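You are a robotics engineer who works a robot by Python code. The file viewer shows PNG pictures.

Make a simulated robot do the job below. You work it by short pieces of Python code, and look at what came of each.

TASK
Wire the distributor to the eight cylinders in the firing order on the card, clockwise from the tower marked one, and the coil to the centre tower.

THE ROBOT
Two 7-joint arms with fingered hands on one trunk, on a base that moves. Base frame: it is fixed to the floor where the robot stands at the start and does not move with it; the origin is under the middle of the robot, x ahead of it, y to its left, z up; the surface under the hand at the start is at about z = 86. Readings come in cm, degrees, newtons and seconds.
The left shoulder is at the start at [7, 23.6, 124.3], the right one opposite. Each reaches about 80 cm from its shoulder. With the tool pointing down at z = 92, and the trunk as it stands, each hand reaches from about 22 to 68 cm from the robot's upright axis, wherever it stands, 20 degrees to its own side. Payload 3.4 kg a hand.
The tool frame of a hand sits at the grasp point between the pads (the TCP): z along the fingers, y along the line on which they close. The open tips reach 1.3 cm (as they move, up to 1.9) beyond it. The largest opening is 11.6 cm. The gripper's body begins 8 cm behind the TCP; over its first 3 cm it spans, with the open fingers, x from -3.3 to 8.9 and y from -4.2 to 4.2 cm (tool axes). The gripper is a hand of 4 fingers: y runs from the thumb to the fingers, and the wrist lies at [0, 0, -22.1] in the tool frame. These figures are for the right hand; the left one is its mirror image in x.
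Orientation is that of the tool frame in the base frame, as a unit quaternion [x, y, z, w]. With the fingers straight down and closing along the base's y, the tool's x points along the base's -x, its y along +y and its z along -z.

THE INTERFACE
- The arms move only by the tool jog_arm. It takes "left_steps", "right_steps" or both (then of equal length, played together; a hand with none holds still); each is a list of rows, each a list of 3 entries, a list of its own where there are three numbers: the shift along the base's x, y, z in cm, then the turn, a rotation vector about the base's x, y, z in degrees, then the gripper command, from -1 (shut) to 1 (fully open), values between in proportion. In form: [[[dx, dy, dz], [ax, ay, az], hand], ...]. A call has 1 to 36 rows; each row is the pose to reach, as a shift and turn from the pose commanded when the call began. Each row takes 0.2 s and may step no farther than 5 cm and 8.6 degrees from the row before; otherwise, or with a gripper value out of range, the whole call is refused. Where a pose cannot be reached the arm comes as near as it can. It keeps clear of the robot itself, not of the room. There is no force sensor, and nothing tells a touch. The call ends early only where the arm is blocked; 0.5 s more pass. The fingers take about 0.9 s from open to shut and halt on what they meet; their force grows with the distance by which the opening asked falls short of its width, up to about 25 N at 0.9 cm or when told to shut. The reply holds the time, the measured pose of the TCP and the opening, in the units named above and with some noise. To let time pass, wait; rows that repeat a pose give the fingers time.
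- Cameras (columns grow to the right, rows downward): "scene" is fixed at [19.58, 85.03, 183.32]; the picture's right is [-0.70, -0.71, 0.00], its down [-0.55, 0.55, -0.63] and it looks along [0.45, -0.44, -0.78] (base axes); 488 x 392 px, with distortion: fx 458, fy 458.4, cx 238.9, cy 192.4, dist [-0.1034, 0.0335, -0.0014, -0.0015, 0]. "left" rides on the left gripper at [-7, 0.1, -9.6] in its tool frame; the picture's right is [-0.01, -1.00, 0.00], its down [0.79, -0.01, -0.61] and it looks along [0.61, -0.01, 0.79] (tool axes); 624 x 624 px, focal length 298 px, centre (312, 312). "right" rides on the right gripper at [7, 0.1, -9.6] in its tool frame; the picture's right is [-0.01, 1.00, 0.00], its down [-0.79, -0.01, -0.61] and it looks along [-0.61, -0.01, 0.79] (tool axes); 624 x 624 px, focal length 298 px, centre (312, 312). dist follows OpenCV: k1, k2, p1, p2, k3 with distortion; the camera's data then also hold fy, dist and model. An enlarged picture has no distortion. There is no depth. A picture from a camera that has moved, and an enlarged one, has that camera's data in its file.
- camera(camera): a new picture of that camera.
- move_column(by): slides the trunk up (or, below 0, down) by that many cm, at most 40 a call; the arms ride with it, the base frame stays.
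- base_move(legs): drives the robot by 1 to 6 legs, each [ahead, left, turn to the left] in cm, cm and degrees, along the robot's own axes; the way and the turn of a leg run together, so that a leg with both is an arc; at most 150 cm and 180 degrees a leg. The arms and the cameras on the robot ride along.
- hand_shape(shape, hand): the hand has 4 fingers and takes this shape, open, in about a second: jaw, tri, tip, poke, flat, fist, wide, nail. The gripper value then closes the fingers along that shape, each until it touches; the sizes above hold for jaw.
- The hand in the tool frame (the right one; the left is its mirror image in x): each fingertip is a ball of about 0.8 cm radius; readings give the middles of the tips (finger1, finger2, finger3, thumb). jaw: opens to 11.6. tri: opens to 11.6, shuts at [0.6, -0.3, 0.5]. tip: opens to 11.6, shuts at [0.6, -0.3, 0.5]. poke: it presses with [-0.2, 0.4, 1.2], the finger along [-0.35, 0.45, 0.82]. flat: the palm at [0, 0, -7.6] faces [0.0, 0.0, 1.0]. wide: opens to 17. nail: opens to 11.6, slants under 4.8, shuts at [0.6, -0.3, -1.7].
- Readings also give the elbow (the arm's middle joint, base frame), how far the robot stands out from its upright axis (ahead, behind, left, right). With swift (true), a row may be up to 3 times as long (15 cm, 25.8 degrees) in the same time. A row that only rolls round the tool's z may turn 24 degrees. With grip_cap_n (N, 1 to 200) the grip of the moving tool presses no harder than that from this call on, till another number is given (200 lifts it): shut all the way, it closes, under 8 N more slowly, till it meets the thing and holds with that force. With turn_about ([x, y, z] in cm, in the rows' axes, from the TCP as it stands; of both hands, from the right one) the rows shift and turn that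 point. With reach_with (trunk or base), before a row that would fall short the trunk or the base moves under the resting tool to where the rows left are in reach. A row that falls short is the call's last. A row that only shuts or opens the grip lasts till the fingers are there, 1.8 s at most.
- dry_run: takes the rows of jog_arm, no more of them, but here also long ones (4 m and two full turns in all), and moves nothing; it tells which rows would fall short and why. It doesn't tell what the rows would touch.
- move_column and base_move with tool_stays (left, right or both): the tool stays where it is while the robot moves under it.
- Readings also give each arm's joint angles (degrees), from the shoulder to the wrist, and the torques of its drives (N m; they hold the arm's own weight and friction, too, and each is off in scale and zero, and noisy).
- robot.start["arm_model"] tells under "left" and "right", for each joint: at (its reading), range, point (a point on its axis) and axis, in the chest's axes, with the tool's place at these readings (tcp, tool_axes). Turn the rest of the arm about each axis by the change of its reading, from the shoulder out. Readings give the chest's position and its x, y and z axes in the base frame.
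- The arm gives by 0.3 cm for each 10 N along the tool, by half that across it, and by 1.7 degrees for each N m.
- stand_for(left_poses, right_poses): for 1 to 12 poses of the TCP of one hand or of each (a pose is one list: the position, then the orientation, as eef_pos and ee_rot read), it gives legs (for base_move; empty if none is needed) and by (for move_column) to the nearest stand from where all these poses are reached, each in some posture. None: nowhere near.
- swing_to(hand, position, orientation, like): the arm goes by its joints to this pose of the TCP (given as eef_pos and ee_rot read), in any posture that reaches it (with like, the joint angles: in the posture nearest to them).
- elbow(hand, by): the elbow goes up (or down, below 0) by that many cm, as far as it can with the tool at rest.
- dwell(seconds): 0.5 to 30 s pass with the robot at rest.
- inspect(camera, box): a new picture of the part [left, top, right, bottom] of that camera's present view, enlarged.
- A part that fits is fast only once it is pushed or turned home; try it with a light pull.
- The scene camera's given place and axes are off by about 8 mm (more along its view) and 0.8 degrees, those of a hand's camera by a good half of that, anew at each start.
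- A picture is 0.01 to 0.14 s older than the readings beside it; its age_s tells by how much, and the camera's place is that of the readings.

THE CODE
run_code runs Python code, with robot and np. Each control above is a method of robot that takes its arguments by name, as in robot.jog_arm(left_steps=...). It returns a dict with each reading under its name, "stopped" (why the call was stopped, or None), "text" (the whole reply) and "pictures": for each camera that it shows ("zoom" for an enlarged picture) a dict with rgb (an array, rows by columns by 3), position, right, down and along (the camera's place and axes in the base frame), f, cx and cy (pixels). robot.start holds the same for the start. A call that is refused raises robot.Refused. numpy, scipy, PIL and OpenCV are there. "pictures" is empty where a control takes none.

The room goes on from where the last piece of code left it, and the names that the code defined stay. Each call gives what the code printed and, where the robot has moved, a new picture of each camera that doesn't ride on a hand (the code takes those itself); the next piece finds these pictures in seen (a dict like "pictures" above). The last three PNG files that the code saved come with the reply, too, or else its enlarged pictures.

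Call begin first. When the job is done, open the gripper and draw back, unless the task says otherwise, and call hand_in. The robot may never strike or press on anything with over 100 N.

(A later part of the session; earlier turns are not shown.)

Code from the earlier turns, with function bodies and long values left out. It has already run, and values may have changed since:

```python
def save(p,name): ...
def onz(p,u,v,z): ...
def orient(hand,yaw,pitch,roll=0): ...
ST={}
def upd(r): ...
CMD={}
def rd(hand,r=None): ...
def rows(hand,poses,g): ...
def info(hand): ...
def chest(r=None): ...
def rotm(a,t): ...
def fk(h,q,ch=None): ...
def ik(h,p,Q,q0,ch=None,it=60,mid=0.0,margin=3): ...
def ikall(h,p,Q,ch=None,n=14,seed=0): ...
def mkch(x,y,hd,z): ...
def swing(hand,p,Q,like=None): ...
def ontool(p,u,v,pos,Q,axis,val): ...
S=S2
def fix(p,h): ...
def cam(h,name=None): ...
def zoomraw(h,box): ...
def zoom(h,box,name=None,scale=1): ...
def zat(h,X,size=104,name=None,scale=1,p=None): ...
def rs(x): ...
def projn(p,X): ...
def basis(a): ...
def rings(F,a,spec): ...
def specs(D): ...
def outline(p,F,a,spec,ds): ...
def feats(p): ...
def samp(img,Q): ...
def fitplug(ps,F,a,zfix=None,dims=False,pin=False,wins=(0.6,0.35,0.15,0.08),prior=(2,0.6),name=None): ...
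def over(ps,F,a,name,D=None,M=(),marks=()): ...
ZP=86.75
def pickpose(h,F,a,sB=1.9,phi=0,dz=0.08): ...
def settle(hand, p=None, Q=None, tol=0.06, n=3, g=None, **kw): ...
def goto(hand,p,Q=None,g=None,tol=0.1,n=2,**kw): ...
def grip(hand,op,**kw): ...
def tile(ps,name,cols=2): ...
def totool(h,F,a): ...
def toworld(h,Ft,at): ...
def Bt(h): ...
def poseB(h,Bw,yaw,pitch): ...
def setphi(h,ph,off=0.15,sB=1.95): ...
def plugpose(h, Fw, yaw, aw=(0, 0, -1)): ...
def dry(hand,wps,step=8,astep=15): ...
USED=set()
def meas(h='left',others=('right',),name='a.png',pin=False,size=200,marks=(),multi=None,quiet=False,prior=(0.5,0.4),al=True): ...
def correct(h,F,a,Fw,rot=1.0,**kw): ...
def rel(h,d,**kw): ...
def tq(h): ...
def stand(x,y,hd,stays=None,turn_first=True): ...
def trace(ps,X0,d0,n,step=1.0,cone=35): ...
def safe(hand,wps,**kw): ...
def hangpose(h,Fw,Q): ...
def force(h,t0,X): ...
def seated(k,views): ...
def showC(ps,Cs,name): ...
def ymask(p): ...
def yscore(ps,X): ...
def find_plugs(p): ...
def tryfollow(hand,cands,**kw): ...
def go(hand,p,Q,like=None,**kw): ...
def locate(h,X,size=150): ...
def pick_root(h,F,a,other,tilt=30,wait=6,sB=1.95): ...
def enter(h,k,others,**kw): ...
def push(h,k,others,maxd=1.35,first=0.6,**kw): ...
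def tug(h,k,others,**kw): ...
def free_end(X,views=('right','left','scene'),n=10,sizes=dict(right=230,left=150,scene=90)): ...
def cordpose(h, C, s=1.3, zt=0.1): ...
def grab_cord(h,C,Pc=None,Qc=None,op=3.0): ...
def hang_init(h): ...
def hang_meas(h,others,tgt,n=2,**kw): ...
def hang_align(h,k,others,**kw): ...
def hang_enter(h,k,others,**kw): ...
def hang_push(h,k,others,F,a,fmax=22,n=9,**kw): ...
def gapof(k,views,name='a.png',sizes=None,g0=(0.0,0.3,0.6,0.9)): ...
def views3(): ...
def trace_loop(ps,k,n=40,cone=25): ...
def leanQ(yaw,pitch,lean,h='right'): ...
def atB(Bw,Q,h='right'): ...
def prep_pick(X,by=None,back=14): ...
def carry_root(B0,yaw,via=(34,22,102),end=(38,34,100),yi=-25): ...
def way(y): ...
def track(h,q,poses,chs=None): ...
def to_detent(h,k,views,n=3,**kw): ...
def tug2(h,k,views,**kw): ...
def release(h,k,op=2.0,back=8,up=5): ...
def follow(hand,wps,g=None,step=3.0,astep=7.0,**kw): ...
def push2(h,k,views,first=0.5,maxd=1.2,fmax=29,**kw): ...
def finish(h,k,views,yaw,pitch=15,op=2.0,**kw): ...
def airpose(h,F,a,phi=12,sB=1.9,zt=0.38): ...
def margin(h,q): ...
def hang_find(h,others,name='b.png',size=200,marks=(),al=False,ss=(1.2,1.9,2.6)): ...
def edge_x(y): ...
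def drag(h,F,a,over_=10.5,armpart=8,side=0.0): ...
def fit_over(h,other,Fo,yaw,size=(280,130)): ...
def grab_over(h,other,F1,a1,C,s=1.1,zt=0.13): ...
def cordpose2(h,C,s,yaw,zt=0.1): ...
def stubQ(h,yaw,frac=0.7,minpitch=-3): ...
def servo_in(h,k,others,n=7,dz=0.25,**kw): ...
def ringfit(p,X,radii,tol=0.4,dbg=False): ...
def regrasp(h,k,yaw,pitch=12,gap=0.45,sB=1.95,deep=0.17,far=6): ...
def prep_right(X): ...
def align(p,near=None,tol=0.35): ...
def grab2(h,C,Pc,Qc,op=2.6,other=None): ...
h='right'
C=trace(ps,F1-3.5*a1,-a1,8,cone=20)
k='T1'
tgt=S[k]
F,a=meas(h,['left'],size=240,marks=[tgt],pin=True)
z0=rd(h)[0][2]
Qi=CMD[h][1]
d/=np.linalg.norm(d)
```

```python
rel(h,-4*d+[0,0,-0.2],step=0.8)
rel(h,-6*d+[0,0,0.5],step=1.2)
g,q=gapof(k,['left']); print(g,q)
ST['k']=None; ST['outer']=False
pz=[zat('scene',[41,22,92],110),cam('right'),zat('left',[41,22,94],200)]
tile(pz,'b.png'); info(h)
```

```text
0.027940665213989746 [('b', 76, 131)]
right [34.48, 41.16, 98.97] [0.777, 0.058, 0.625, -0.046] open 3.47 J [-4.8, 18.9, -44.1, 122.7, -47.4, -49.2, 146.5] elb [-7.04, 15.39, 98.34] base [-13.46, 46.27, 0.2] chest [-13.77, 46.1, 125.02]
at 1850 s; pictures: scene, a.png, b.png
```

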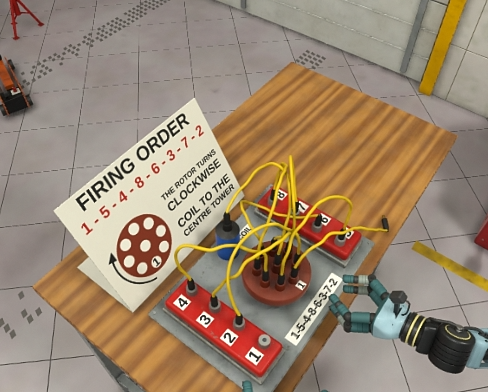

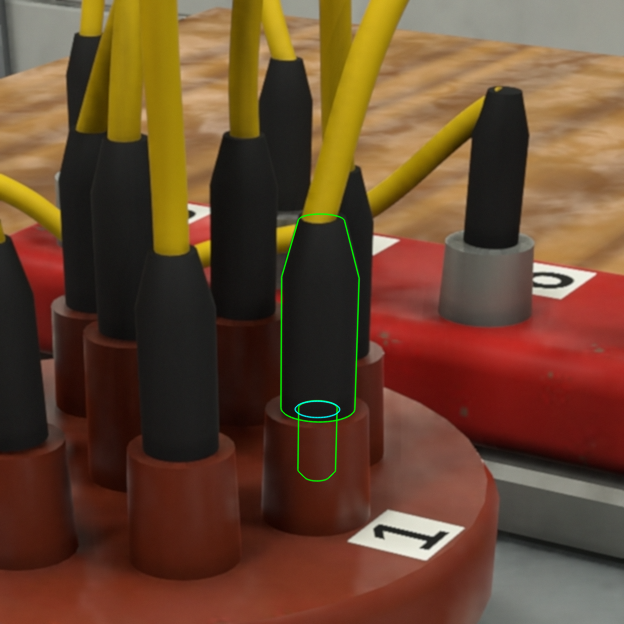

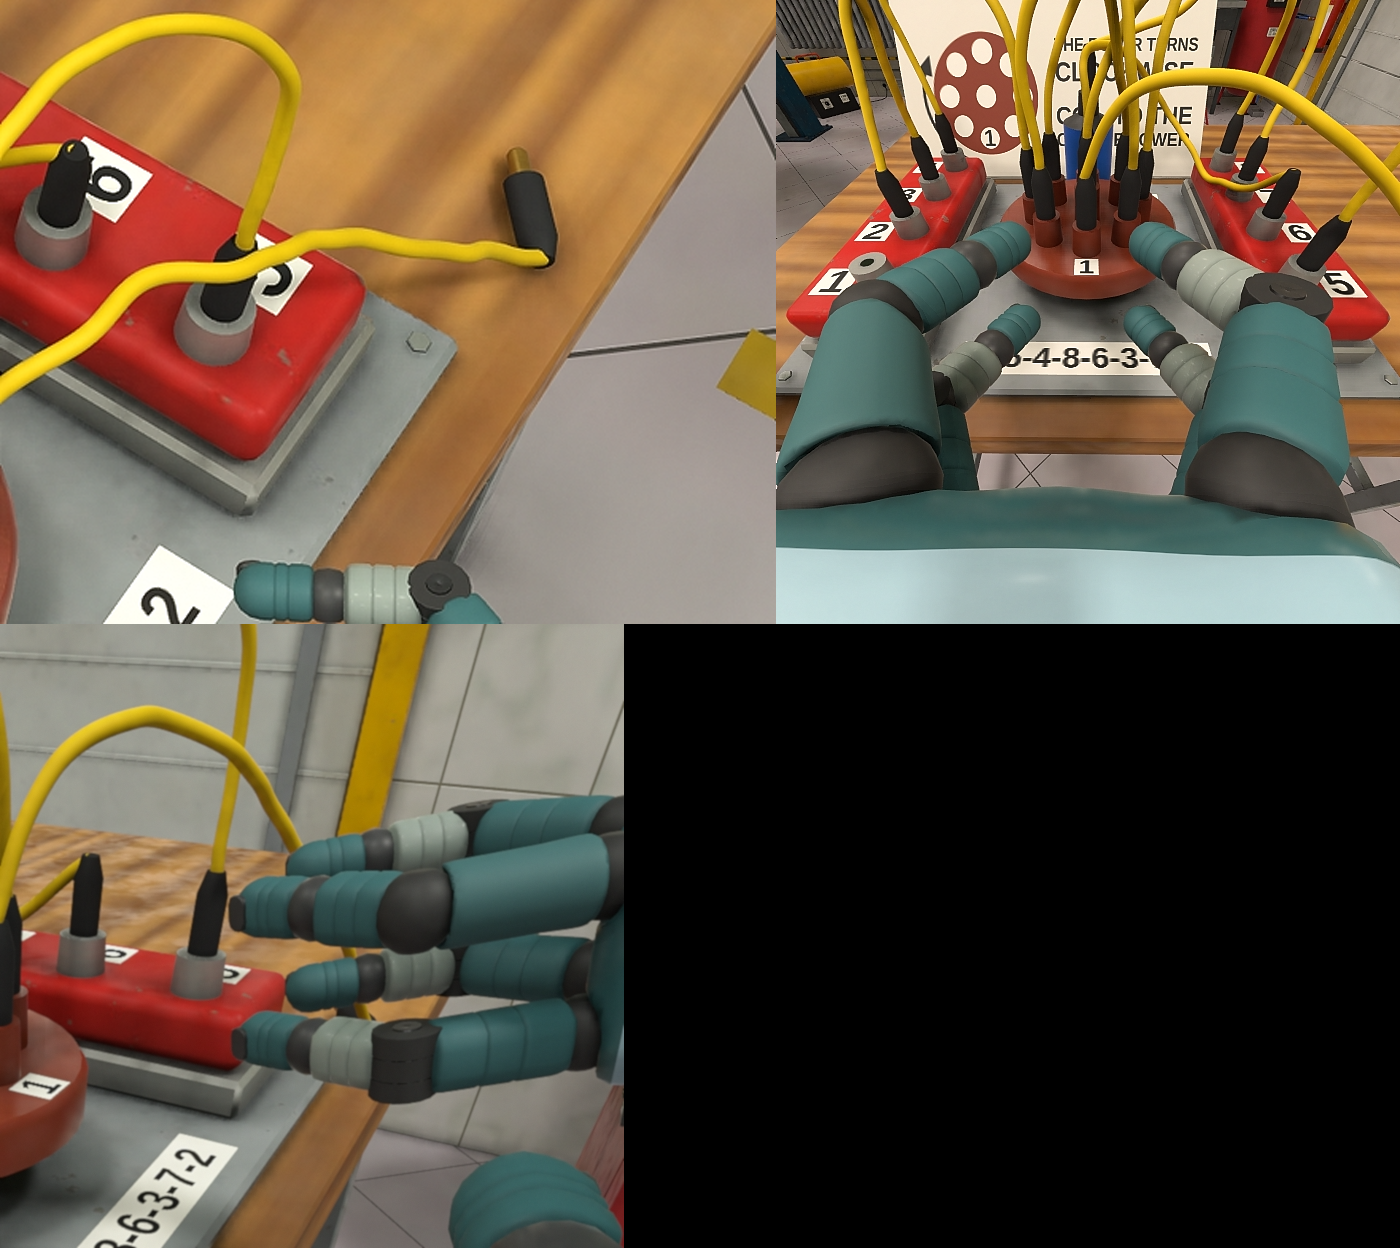

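```python
X=onz(pz[0],530/1.592,215/1.592,ZP); print(X)
safe('left',[([24,68,104],orient('left',-52,8))])
safe(h,[([28,34,104],orient(h,25,15))],step=2)
stand(-12,12,0)
safe(h,[([34,0,102],orient(h,70,25))],step=2,astep=6); info(h); info('left')
F,a,pz=free_end(X)
C=trace(pz,F-3.5*a,[0.1,0.7,0.7],12); print(C)
showC(pz[:2],[C],'b.png')
```

```text
[41.03 11.11 86.75]
Traceback (most recent call last):
  File "code272", line 3, in <module>
    safe(h,[([28,34,104],orient(h,25,15))],step=2)
    ~~~~^^^^^^^^^^^^^^^^^^^^^^^^^^^^^^^^^^^^^^^^^^
  File "code42", line 5, in safe
    if 'every row' not in d: raise RuntimeError(d)
                             ^^^^^^^^^^^^^^^^^^^^^
RuntimeError: right hand would fall short: row 2 (row 2: joint 4 at its end (1 is at the shoulder); short by 2.2 cm and 3.0 degrees; the last pose is in reach with the trunk moved by 5.0 cm; with reach_with the robot looks for a place from which the rows are in reach)
at 1851 s; pictures: scene
```

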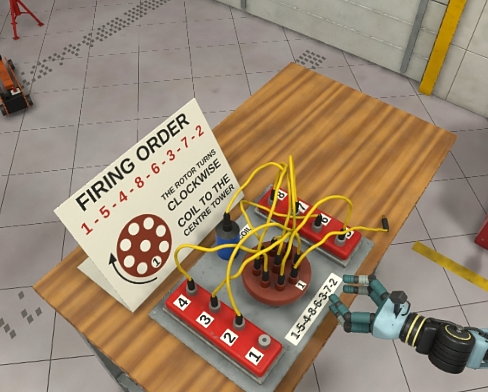

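```python
stand(-20,46,0)
stand(-20,12,0)
safe(h,[([28,0,102],orient(h,35,20)),([34,-2,101],orient(h,65,25))],step=2,astep=6)
stand(-12,10,0,stays='right'); info(h); info('left')
F,a,pz=free_end(X)
C=trace(pz,F-3.5*a,[0.1,0.7,0.7],12); print(C)
showC(pz[:2],[C],'b.png')
```

```text
base [-20.23, 46.08, 0.1] L [17.69, 67.95, 103.77] R [28.09, 40.99, 99.09]
base [-20.09, 11.76, 0.4] L [17.9, 33.71, 103.85] R [28.38, 6.58, 99.12]
base [-11.7, 9.57, 0.1] L [26.31, 31.92, 103.94] R [33.94, -1.92, 101.08]
right [33.94, -1.92, 101.08] [0.711, 0.452, 0.453, -0.29] open 3.52 J [19.7, 68.1, -39.8, 119.4, 108.7, -29.7, 38.1] elb [1.43, -38.3, 114.51] base [-11.7, 9.57, 0.1] chest [-11.78, 9.77, 125.07]
left [26.31, 31.92, 103.94] [0.332, 0.678, -0.288, 0.589] open 11.59 J [-30.9, 14.1, 29.4, 130.1, 101.3, -68.4, 20.5] elb [-16.33, 41.28, 101.32] base [-11.7, 9.57, 0.1] chest [-11.78, 9.77, 125.07]
(array([42.08,  9.91, 86.75]), array([ 0.72, -0.7 , -0.  ]), 0.907563025210084)
(array([42.05, 10.02, 86.75]), array([ 0.72, -0.7 , -0.  ]), 0.8275862068965517)
(array([42.07, 10.06, 86.75]), array([ 0.71, -0.7 ,  0.  ]), 0.8137254901960784)
plug [42.1   9.97 86.68] [ 0.72 -0.7   0.  ] [('b', 113, 119), ('b', 83, 102), ('b', 96, 116)]
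[[39.6  12.42 86.68]
 [39.79 13.16 87.33]
 [39.93 13.84 88.04]
 [40.04 14.55 88.74]
 [40.18 15.23 89.46]
 [40.26 15.91 90.19]
 [40.26 16.6  90.91]
 [40.25 17.32 91.61]
 [40.23 18.04 92.3 ]
 [40.3  18.78 92.97]
 [40.48 19.51 93.63]
 [40.58 20.25 94.29]
 [40.69 20.99 94.95]]
at 1862 s; pictures: scene, b.png
```

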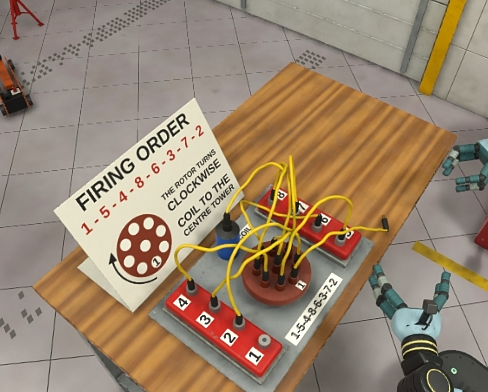

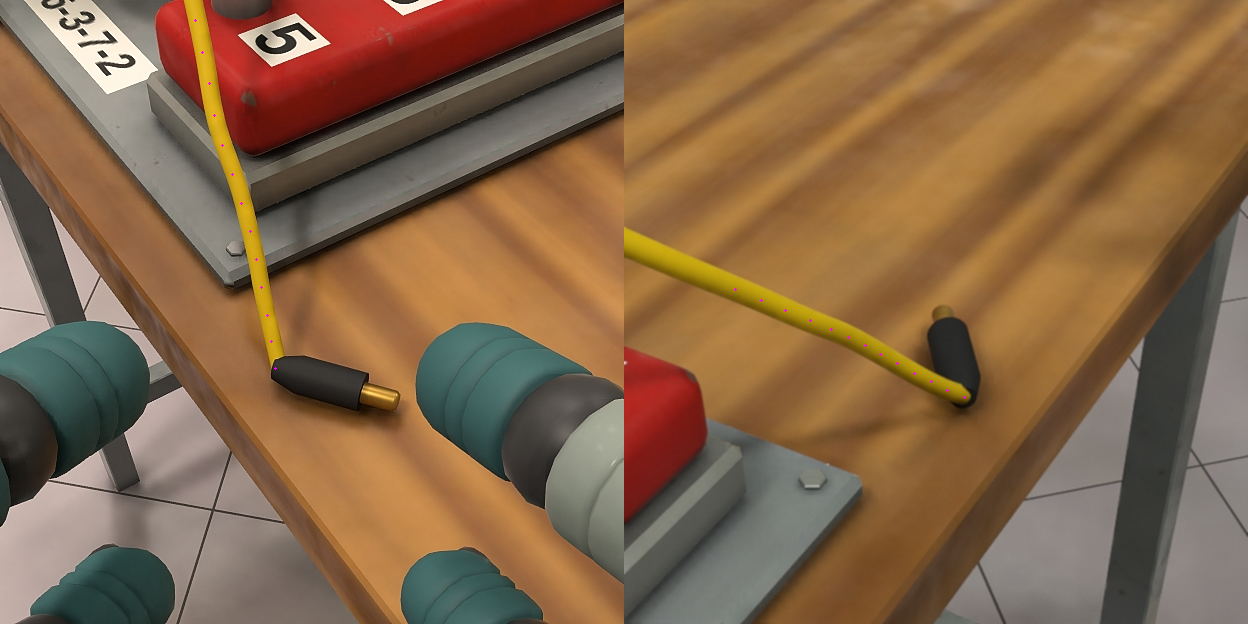

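```python
Pc,Qc=cordpose2(h,C,1.8,80)
for yy in (-2.0,2.0): print(Pc+Qc.apply([-1.9,yy,0.47]))
safe(h,[(Pc-Qc.apply([0,0,9]),Qc)],step=2,astep=6); info(h)
F,a,pz=free_end(F)
C=trace(pz,F-3.5*a,[0.1,0.7,0.7],12); print(C[:7])
Pc,Qc=cordpose2(h,C,1.8,80)
grab2(h,C,Pc,Qc,op=2.4); info(h)
```

```text
cord dir [0.09 0.69 0.72] approach [ 0.15  0.7  -0.7 ]
[37.99 14.31 87.57]
[41.93 13.62 87.72]
right [38.9, 8.71, 95.6] [0.7, 0.598, 0.31, -0.238] open 3.52 J [46.5, 36.3, -58.2, 95.6, 82.2, -56.1, 50.1] elb [13.23, -28.02, 109.8] base [-11.71, 9.58, 0.1] chest [-11.55, 9.97, 124.96]
(array([42.12,  9.9 , 86.75]), array([ 0.71, -0.7 ,  0.  ]), 0.9327731092436975)
(array([42.06, 10.02, 86.75]), array([ 0.72, -0.7 , -0.  ]), 0.8275862068965517)
(array([41.98,  9.93, 86.75]), array([ 0.71, -0.7 ,  0.  ]), 0.8137254901960784)
plug [42.07  9.96 86.72] [ 0.71 -0.7   0.01] [('b', 110, 119), ('b', 73, 103), ('b', 96, 116)]
[[39.57 12.41 86.67]
 [39.83 13.08 87.37]
 [39.9  13.77 88.09]
 [40.01 14.49 88.78]
 [40.14 15.17 89.5 ]
 [40.21 15.86 90.22]
 [40.28 16.55 90.94]]
cord dir [0.1  0.69 0.71] approach [ 0.15  0.7  -0.7 ]
err in tool [0.08 0.05 0.08]
[[1.83, 1.07, 0.57], [-1.91, 0.93, 0.69], [-1.91, -0.97, 0.6], [1.89, -0.97, 0.57]]
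right [40.1, 14.98, 89.36] [0.701, 0.599, 0.305, -0.238] open 0.0 J [45.6, 22.6, -62.6, 80.4, 76.7, -50.8, 47.1] elb [15.03, -21.84, 107.61] base [-11.71, 9.58, 0.1] chest [-11.55, 10.02, 124.96]
at 1872 s; pictures: scene, b.png
```

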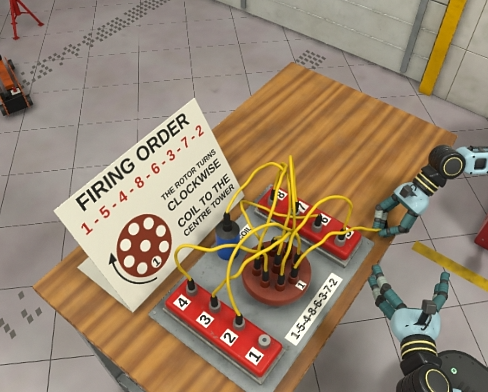

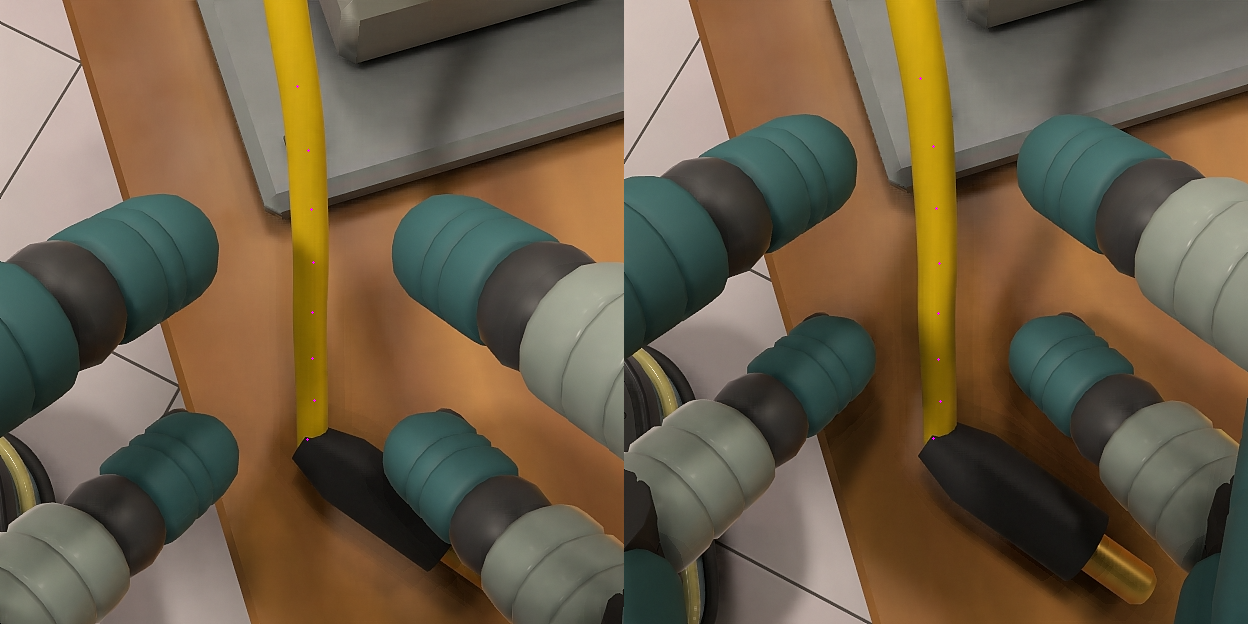

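```python
safe(h,[(Pc+[0,0.3,5],Qc),([38,17,101],orient(h,75,20)),([36,19,105],orient(h,65,8))],step=1.5,astep=4); info(h)
hang_init(h); hang_find(h,['left'],size=240)
stand(-20,30,0,stays='right')
safe(h,[([29,30,105.5],orient(h,32,6))],step=1.5,astep=4); info(h)
print(ST['r'][h+'_fingertips'])
```

```text
right [36.06, 18.87, 104.98] [0.637, 0.406, 0.554, -0.351] open 0.0 J [26.9, 28.6, -50.8, 110.4, 62.5, -23.0, 67.3] elb [8.13, -24.82, 103.44] base [-11.71, 9.58, 0.1] chest [-11.58, 10.01, 124.94]
hang [36.09 18.9  98.16] [-0.02  0.08 -1.  ] [('b', 68, 99), ('b', 113, 128)] joint in tool [-3.33  0.19  0.28]
base [-20.24, 30.43, -0.1] L [18.02, 52.12, 103.92] R [36.04, 18.65, 105.03]
right [28.83, 30.12, 105.59] [0.715, 0.205, 0.644, -0.181] open 0.0 J [-8.7, 7.5, -27.7, 126.4, 7.1, -31.2, 85.8] elb [-15.28, 4.18, 97.28] base [-20.24, 30.42, -0.1] chest [-20.15, 30.35, 124.86]
[[1.89, 0.85, 0.47], [-1.95, 0.93, 0.57], [-1.82, -0.89, 0.56], [1.8, -0.86, 0.69]]
at 1887 s; pictures: scene, b.png
```

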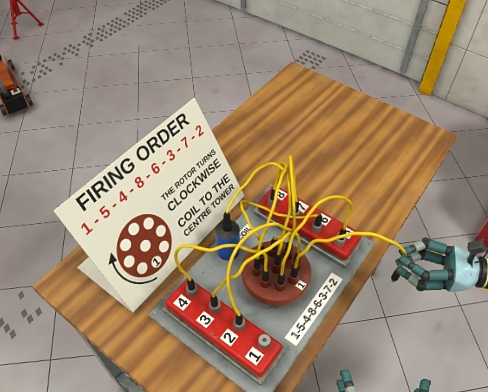

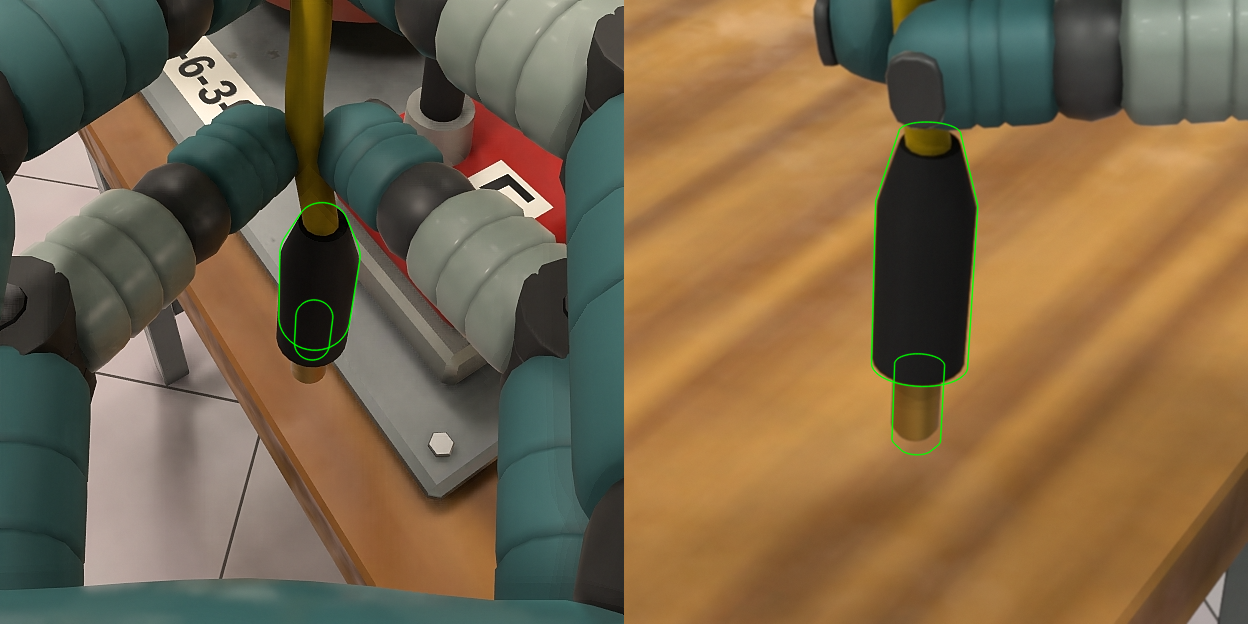

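```python
safe(h,[([29,30,105.5],orient(h,20,6))],step=1.5,astep=4)
stand(-21,44,0)
safe(h,[([29,46,105.5],orient(h,8,6))],step=1.5,astep=4)
stand(-18,58,0,stays='right')
safe(h,[([33,55,105],orient(h,8,6))],step=1.5,astep=4); info(h)
k='c1'; tgt=S[k]; ST['k']=k; ST['outer']=False
ok=tryfollow('left',[[([28,86,102],orient('left',-62,6)),([34,81,98.5],orient('left',-74,4))],[([28,86,102],orient('left',-62,6)),([32,81,99],orient('left',-68,4))]]); info('left')
tile([cam('left'),cam('right')],'b.png')
```

```text
base [-21.08, 44.07, -0.0] L [17.22, 66.07, 103.76] R [28.26, 44.05, 105.54]
base [-17.56, 58.17, -0.1] L [20.28, 80.13, 103.85] R [29.15, 45.92, 105.58]
right [32.99, 55.26, 105.09] [0.741, 0.053, 0.668, -0.048] open 0.0 J [-9.1, 0.3, -35.9, 122.0, -48.1, -38.9, 128.3] elb [-12.81, 36.03, 97.51] base [-17.56, 58.16, -0.1] chest [-17.74, 58.26, 124.91]
left [34.05, 81.06, 98.57] [0.44, 0.582, -0.411, 0.547] open 11.59 J [15.6, 25.5, 7.1, 71.6, 108.4, -88.0, 1.3] elb [-1.48, 93.78, 101.81] base [-17.56, 58.16, -0.1] chest [-17.51, 58.19, 124.73]
at 1904 s; pictures: scene, b.png
```

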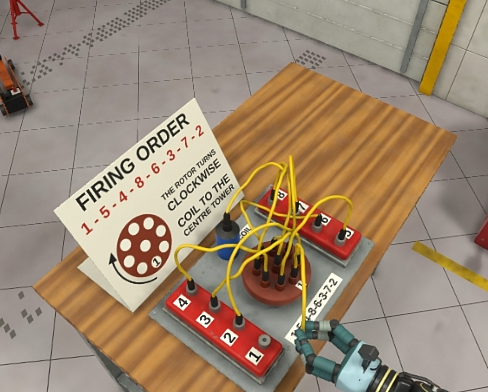

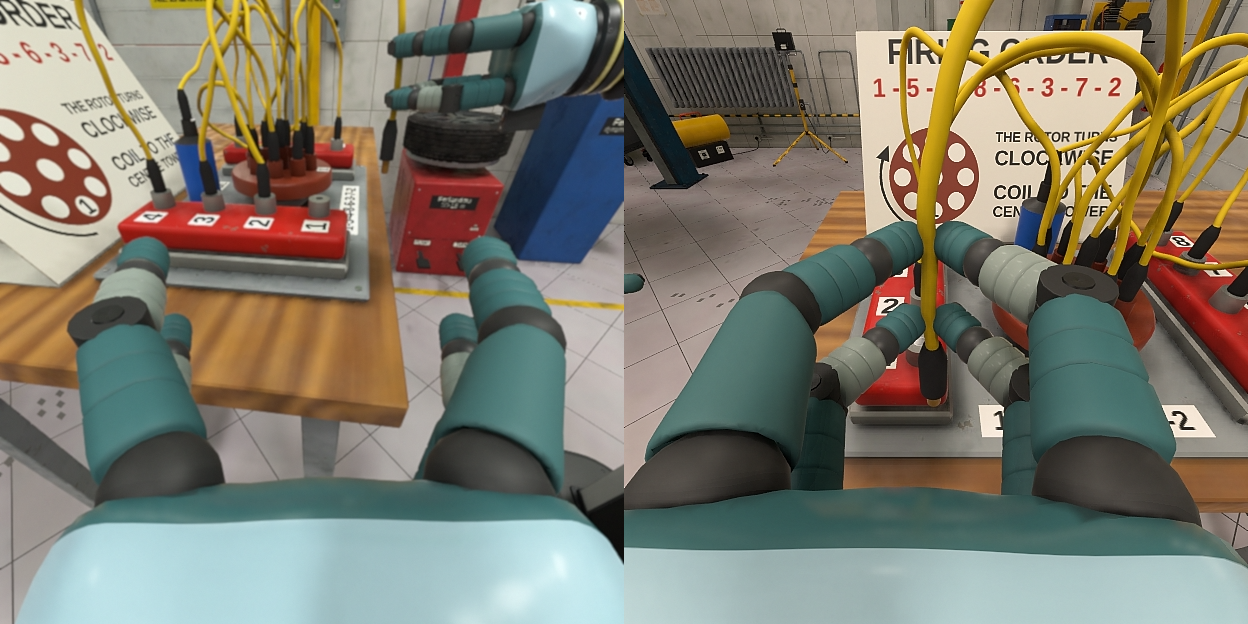

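```python
ok=tryfollow('left',[[([36.5,81,98.5],orient('left',-76,4))]]); info('left')
yi=15; Qi=orient(h,yi,6)
safe(h,[hangpose(h,tgt+[-3,-1,4],Qi),hangpose(h,tgt+[0,0,2.8],Qi)],step=0.8,astep=3); info(h)
upd(robot.dwell(seconds=4))
hang_find(h,['left'],size=240,marks=[tgt],al=True)
```

```text
left [36.41, 81.04, 98.45] [0.449, 0.574, -0.421, 0.54] open 11.59 J [23.9, 25.1, 3.9, 61.2, 107.4, -90.8, -1.5] elb [1.87, 93.68, 103.44] base [-17.56, 58.16, -0.1] chest [-17.46, 58.19, 124.73]
right [40.29, 57.86, 103.43] [0.738, 0.097, 0.663, -0.085] open 0.0 J [6.3, 2.1, -33.9, 106.4, -34.3, -33.3, 127.1] elb [-5.54, 35.14, 97.85] base [-17.56, 58.16, -0.1] chest [-17.55, 58.21, 124.81]
hang [40.53 57.57 96.22] [-0.   -0.01 -1.  ] [('b', 89, 105), ('b', 127, 135)] joint in tool [-3.68  0.3   0.57]
at 1912 s; pictures: scene, b.png
```

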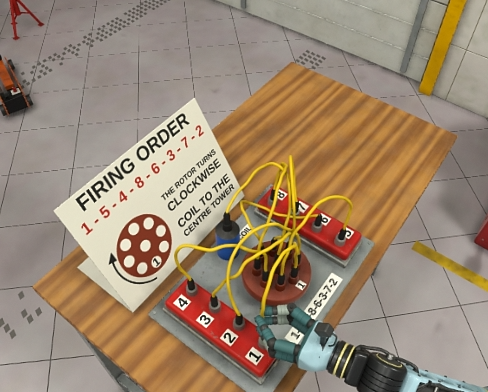

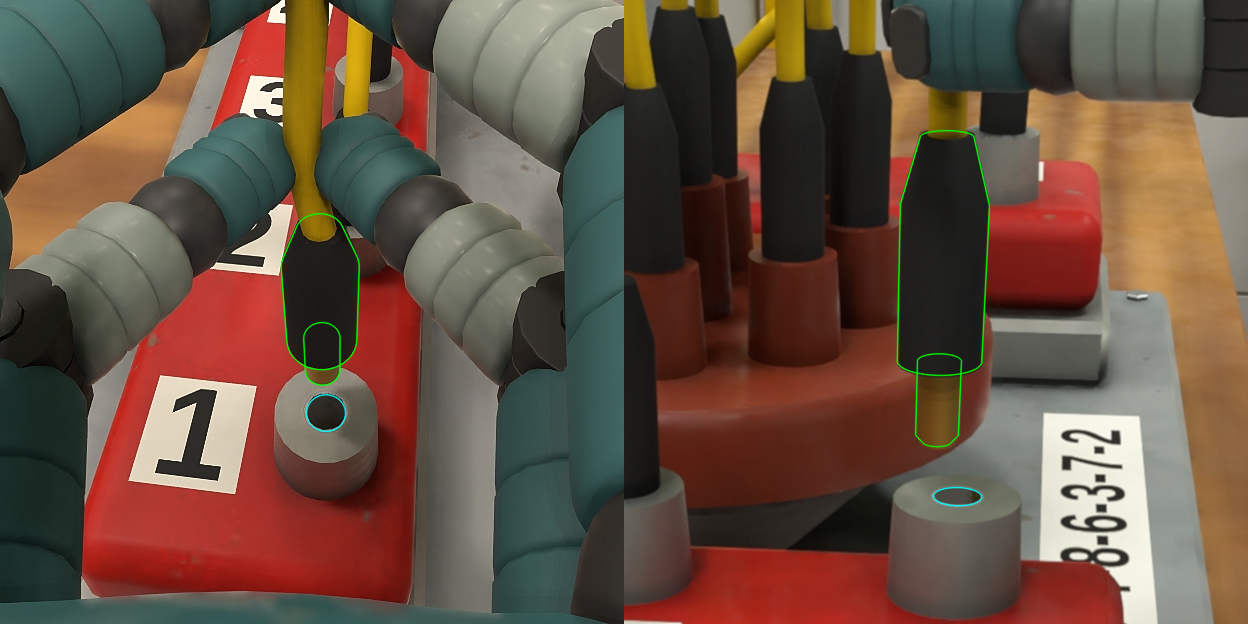

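```python
F,a=hang_enter(h,k,['left'],size=240)
assert F[2]-tgt[2]<1.2 and np.linalg.norm((F-tgt)[:2])<0.2
g=servo_in(h,k,['left'],size=240); ST['g0']=g; print(g)
```

```text
joint err [0.4  0.25 2.44] tip err [0.4  0.19 1.05] a [-0.   -0.01 -1.  ]
joint err [0.02 0.01 1.83] tip err [ 0.02 -0.03  0.44] a [-0.   -0.01 -1.  ]
face err [ 0.   -0.04  1.01] a [ 0.01  0.03 -1.  ] force [ 1.33  0.83 -4.3 ] defl [ 0.14 -0.02 -0.24]
gap 1.01 mouth err [ 0.01 -0.01] a [0.01 0.03] f [ 1.3  0.8 -4.3]
gap 0.92 mouth err [ 0.01 -0.01] a [0.02 0.02] f [ 1.4  1.3 -6. ]
gap 0.64 mouth err [ 0.02 -0.01] a [-0.01  0.  ] f [ 1.3  1.4 -5.6]
gap 0.62 mouth err [ 0.01 -0.02] a [0.   0.02] f [ 1.3  1.2 -6.8]
0.6175665759093505
at 1919 s; pictures: scene, a.png
```

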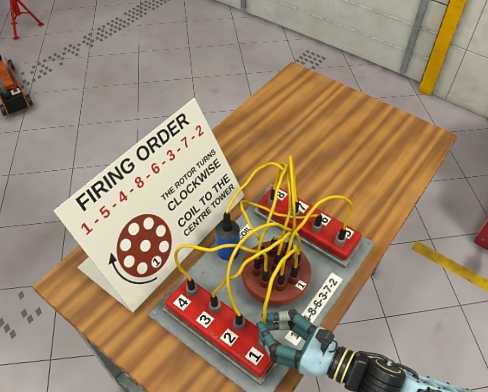

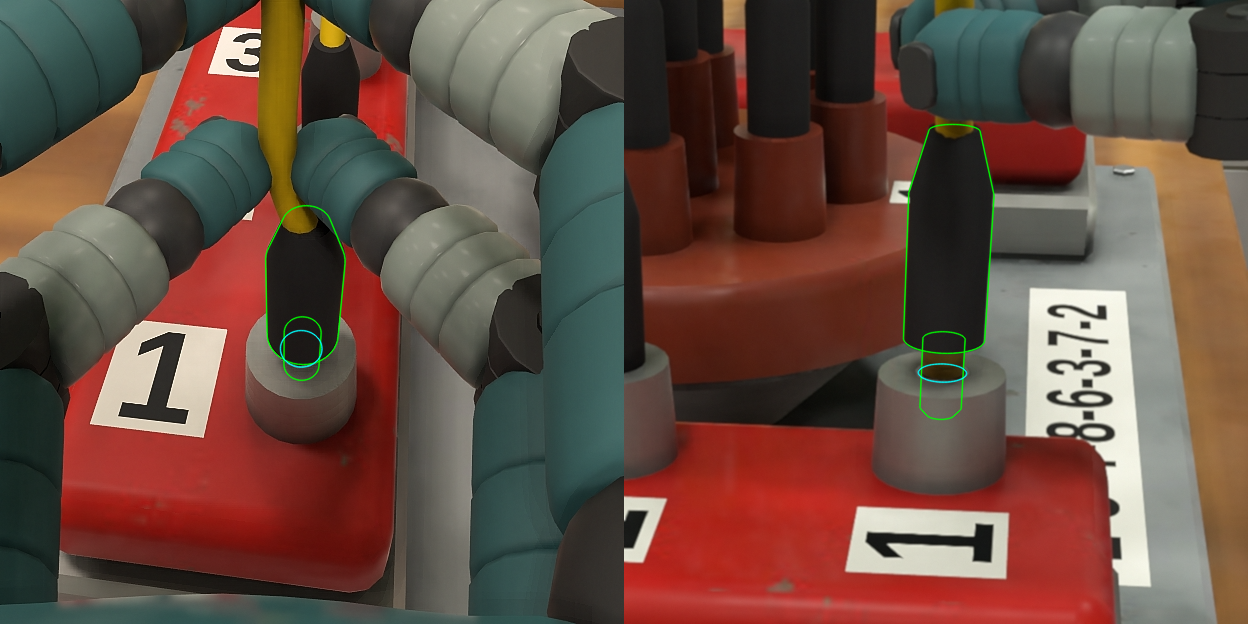

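```python
rel(h,[0,0,0.15]); grip(h,2.5)
g,q=gapof(k,['left']); print('gap after opening',g,q); ST['g0']=g
assert g<0.8
regrasp(h,k,yi,pitch=12,far=0,gap=g); ST['outer']=True
Qi=CMD[h][1]; d=Qi.apply([0,0,1]); d[2]=0; d/=np.linalg.norm(d)
z0=rd(h)[0][2]; dd=0.5
for i in range(6):
    rel(h,0.04*d+[0,0,-dd],step=0.2); dd=0.3
    f=force(h,ST['t0'],tgt); dz=z0-rd(h)[0][2]
    g,q=gapof(k,['left']); print('gap %.2f'%g,q,f,'down %.2f'%dz)
    if (dz>0.62 and f[2]<-12) or f[2]<-28: break
```

```text
gap after opening 0.5811641042353415 [('b', 98, 132)]
lateral -0.15 [('b', 62, 108)]
right [40.19, 57.6, 98.25] [0.771, 0.101, 0.624, -0.081] open 2.67 J [5.3, 1.9, -33.4, 101.7, -32.1, -33.1, 126.1] elb [-5.92, 35.21, 97.76] base [-17.56, 58.16, -0.1] chest [-17.55, 58.2, 124.86]
[[1.82, 0.64, 0.58], [-1.94, 1.42, 0.38], [-1.84, -1.02, 0.38], [1.74, -0.41, 0.41]] [ 0.29  0.77 -0.54]
gap 0.62 [('b', 52, 131)] [-0.22  1.82 -9.76] down 0.03
gap 0.57 [('b', 49, 131)] [ -2.36   3.88 -16.31] down 0.15
gap 0.49 [('b', 45, 131)] [ -0.05   4.22 -18.05] down 0.24
gap -0.06 [('b', 25, 130)] [ -0.96   4.12 -15.49] down 0.72
at 1930 s; pictures: scene, a.png
```

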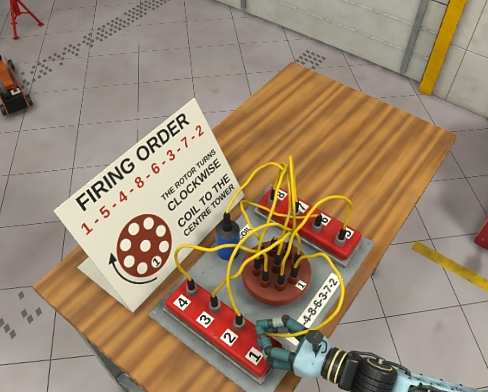

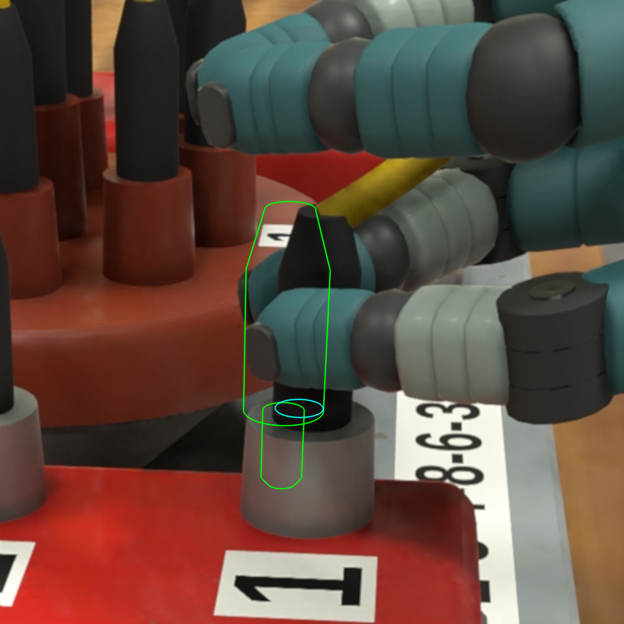

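```python
tug2(h,k,['left'])
grip(h,4.0); USED.add(k)
rel(h,-1.5*d,step=0.5)
tile([zat('scene',[37,50,99],130),cam('right'),zat('left',tgt+[-3,0,3],220)],'b.png')
```

```text
tug: gap -0.17 force [-0.2  -0.3   4.61]
at 1934 s; pictures: scene, a.png, b.png
```

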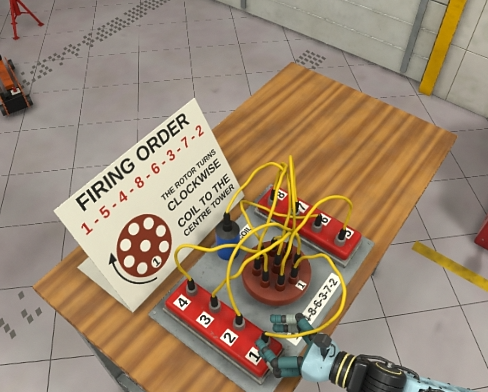

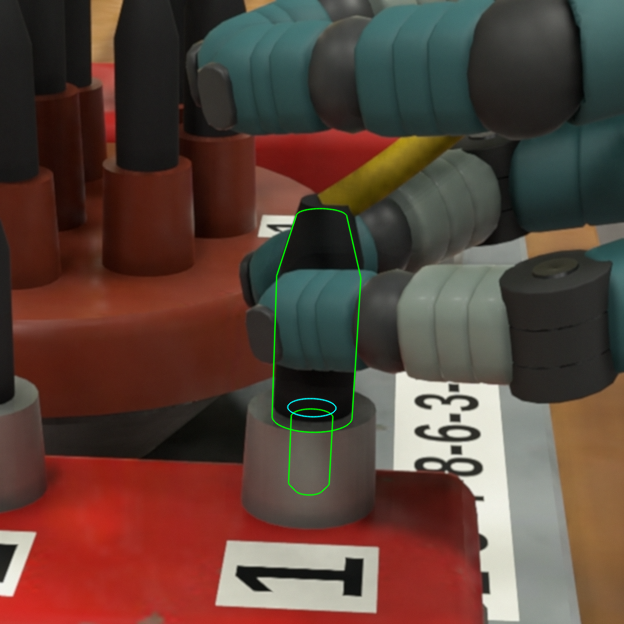

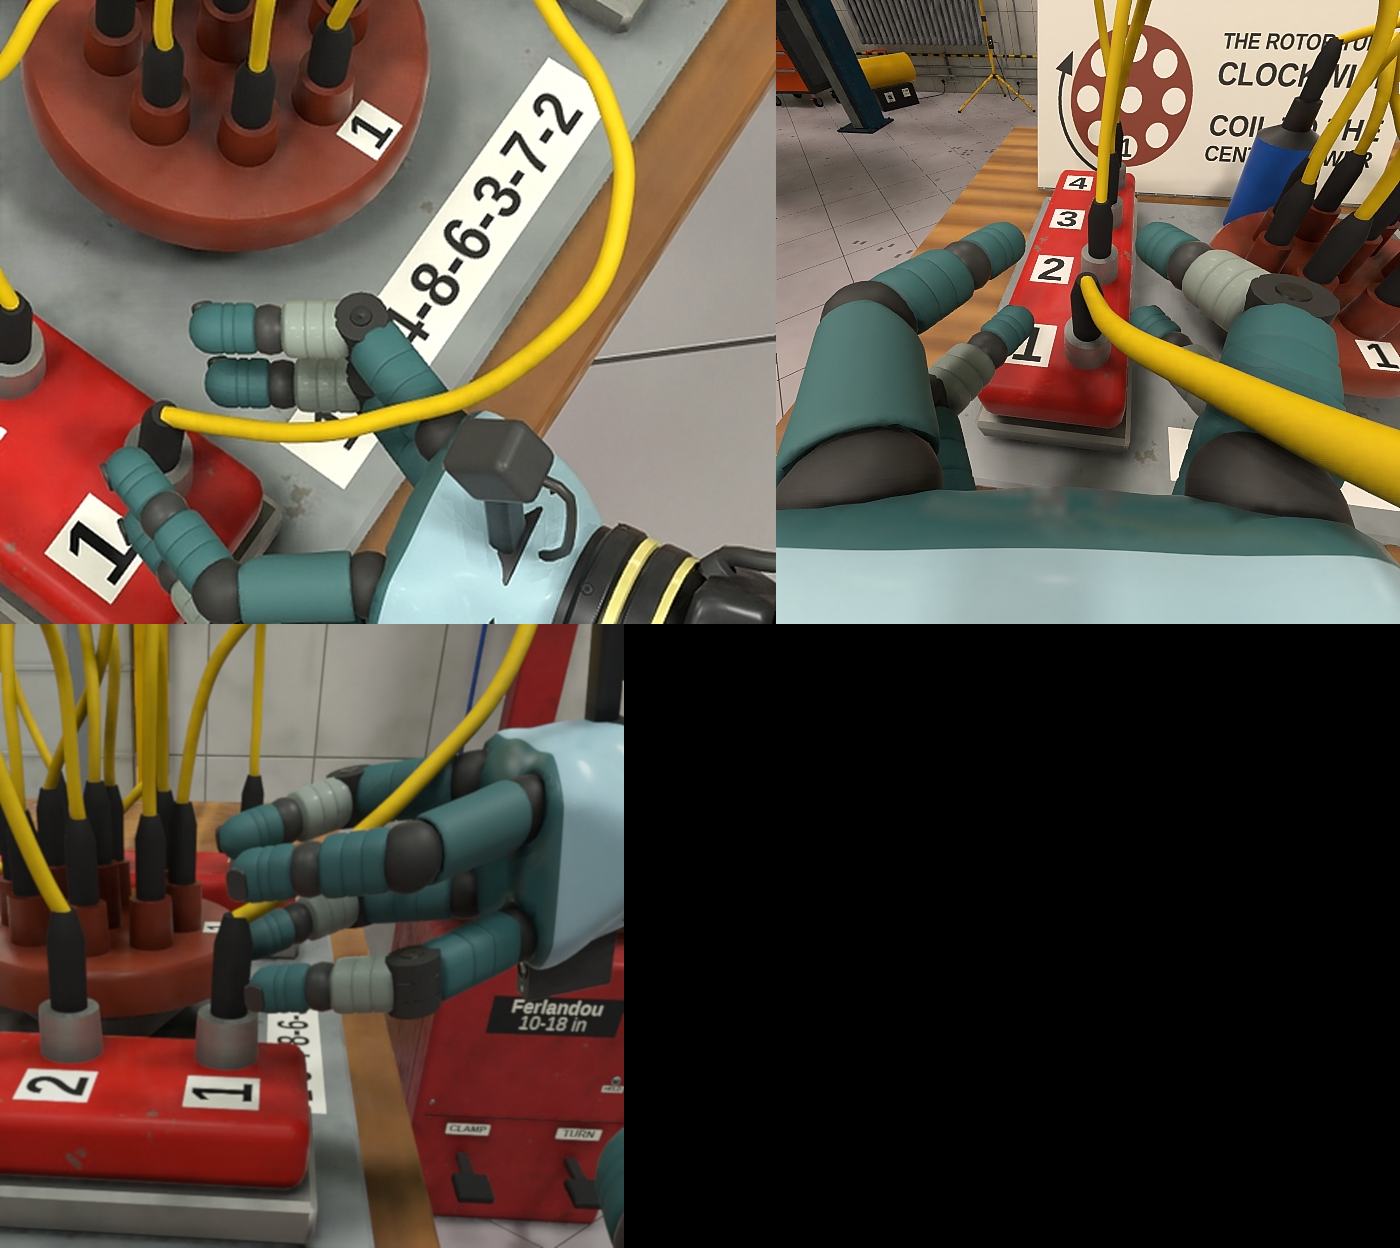

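```python
grip(h,10.5)
rel(h,-3*d+[0,0,-1.5],step=0.6)
rel(h,-3*d+[0,0,-1.2],step=0.6); info(h)
tile([zat('scene',[34,50,97],130),cam('right'),zat('left',tgt+[-6,0,3],280)],'b.png')
```

```text
right [33.21, 55.71, 95.0] [0.772, 0.101, 0.622, -0.082] open 10.59 J [-10.6, 5.3, -32.6, 111.5, -40.6, -28.1, 129.7] elb [-13.71, 33.67, 97.56] base [-17.56, 58.16, -0.1] chest [-17.61, 58.19, 124.68]
at 1939 s; pictures: scene, b.png
```

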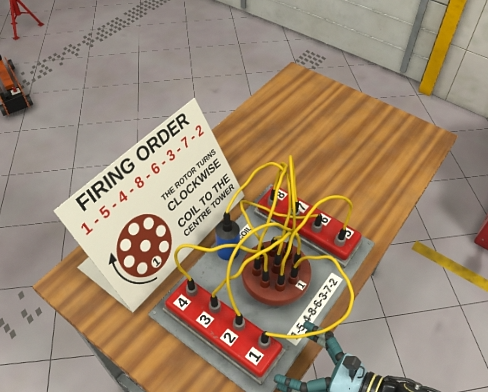

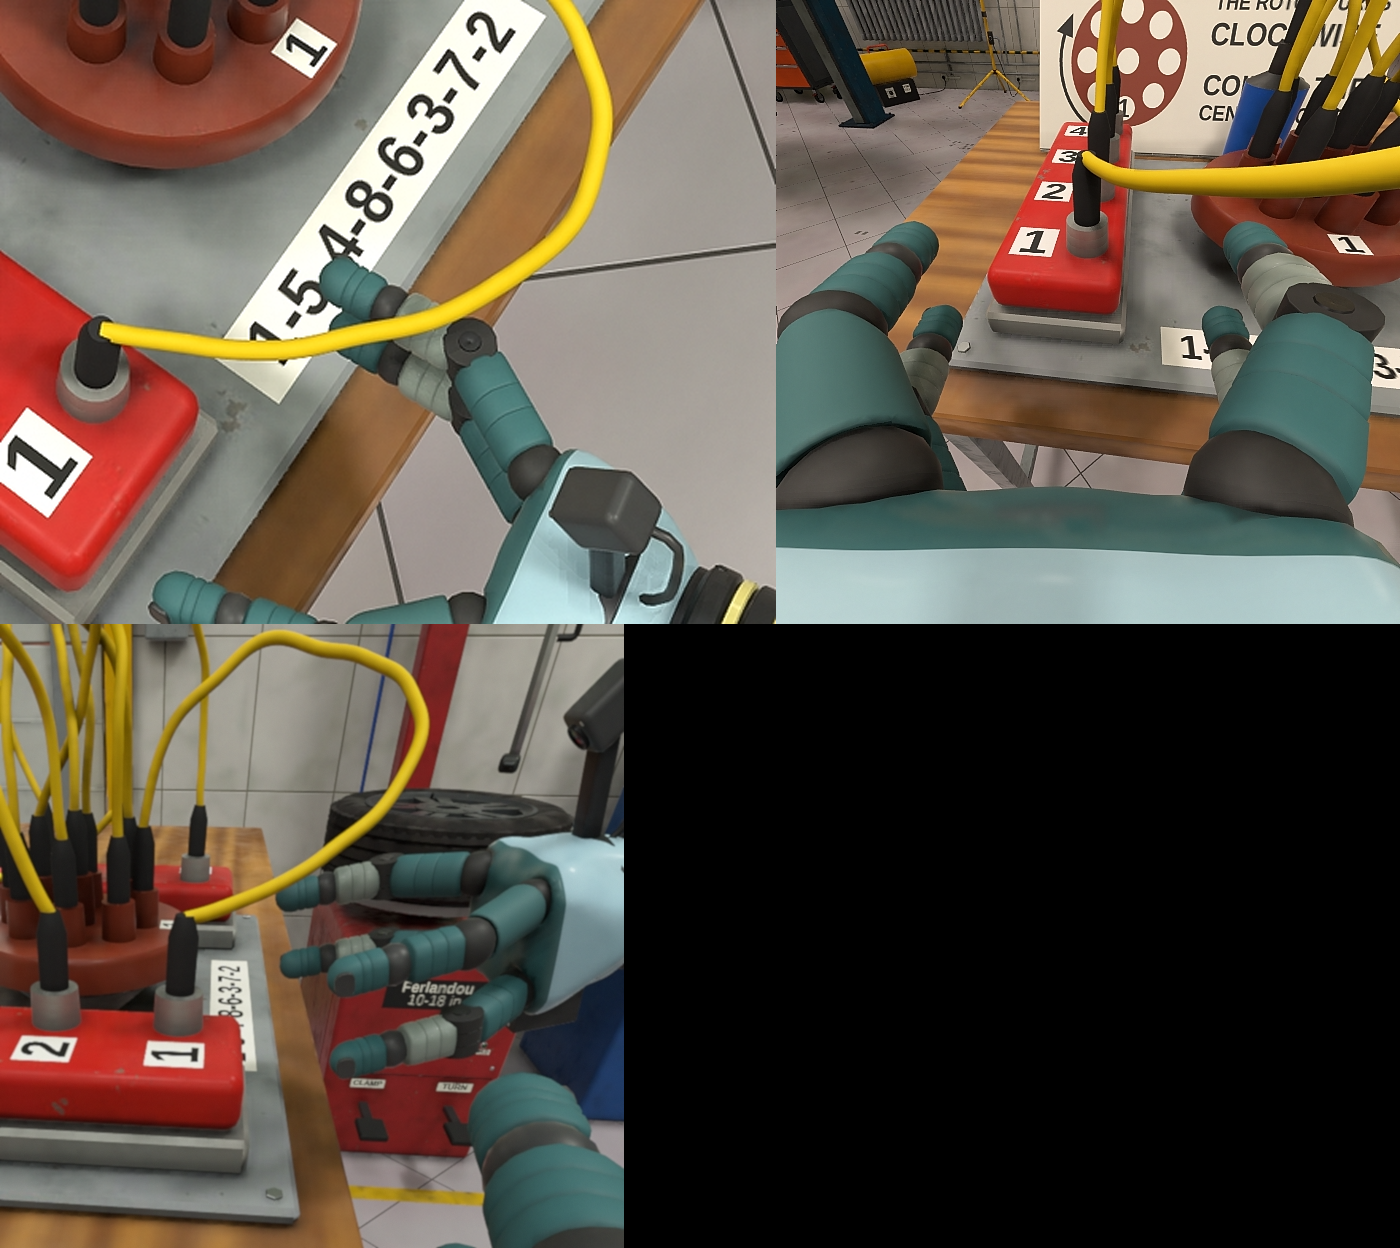

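```python
ST['k']=None; ST['outer']=False
rel(h,-5*d+[0,0,-0.5],step=0.8)
stand(-17,70,0,stays='left') if False else None
safe('left',[([36.5,82,92.5],orient('left',-70,0))],step=1.5); info('left')
p=cam('left')
zs=[zat('left',S[c]+[0,0,1.0],104,p=p) for c in ('c1','c2','c3','c4')]
tile(zs,'b.png'); save(p,'c.png'); print(p['position'])
```

```text
left [36.44, 82.19, 92.53] [0.402, 0.579, -0.406, 0.582] open 11.59 J [24.0, 22.0, 6.4, 46.9, 108.1, -89.8, -14.8] elb [2.27, 92.15, 102.96] base [-17.56, 58.16, -0.1] chest [-17.47, 58.18, 124.86]
[33.22 91.72 99.72]
at 1942 s; pictures: scene, b.png, c.png
```

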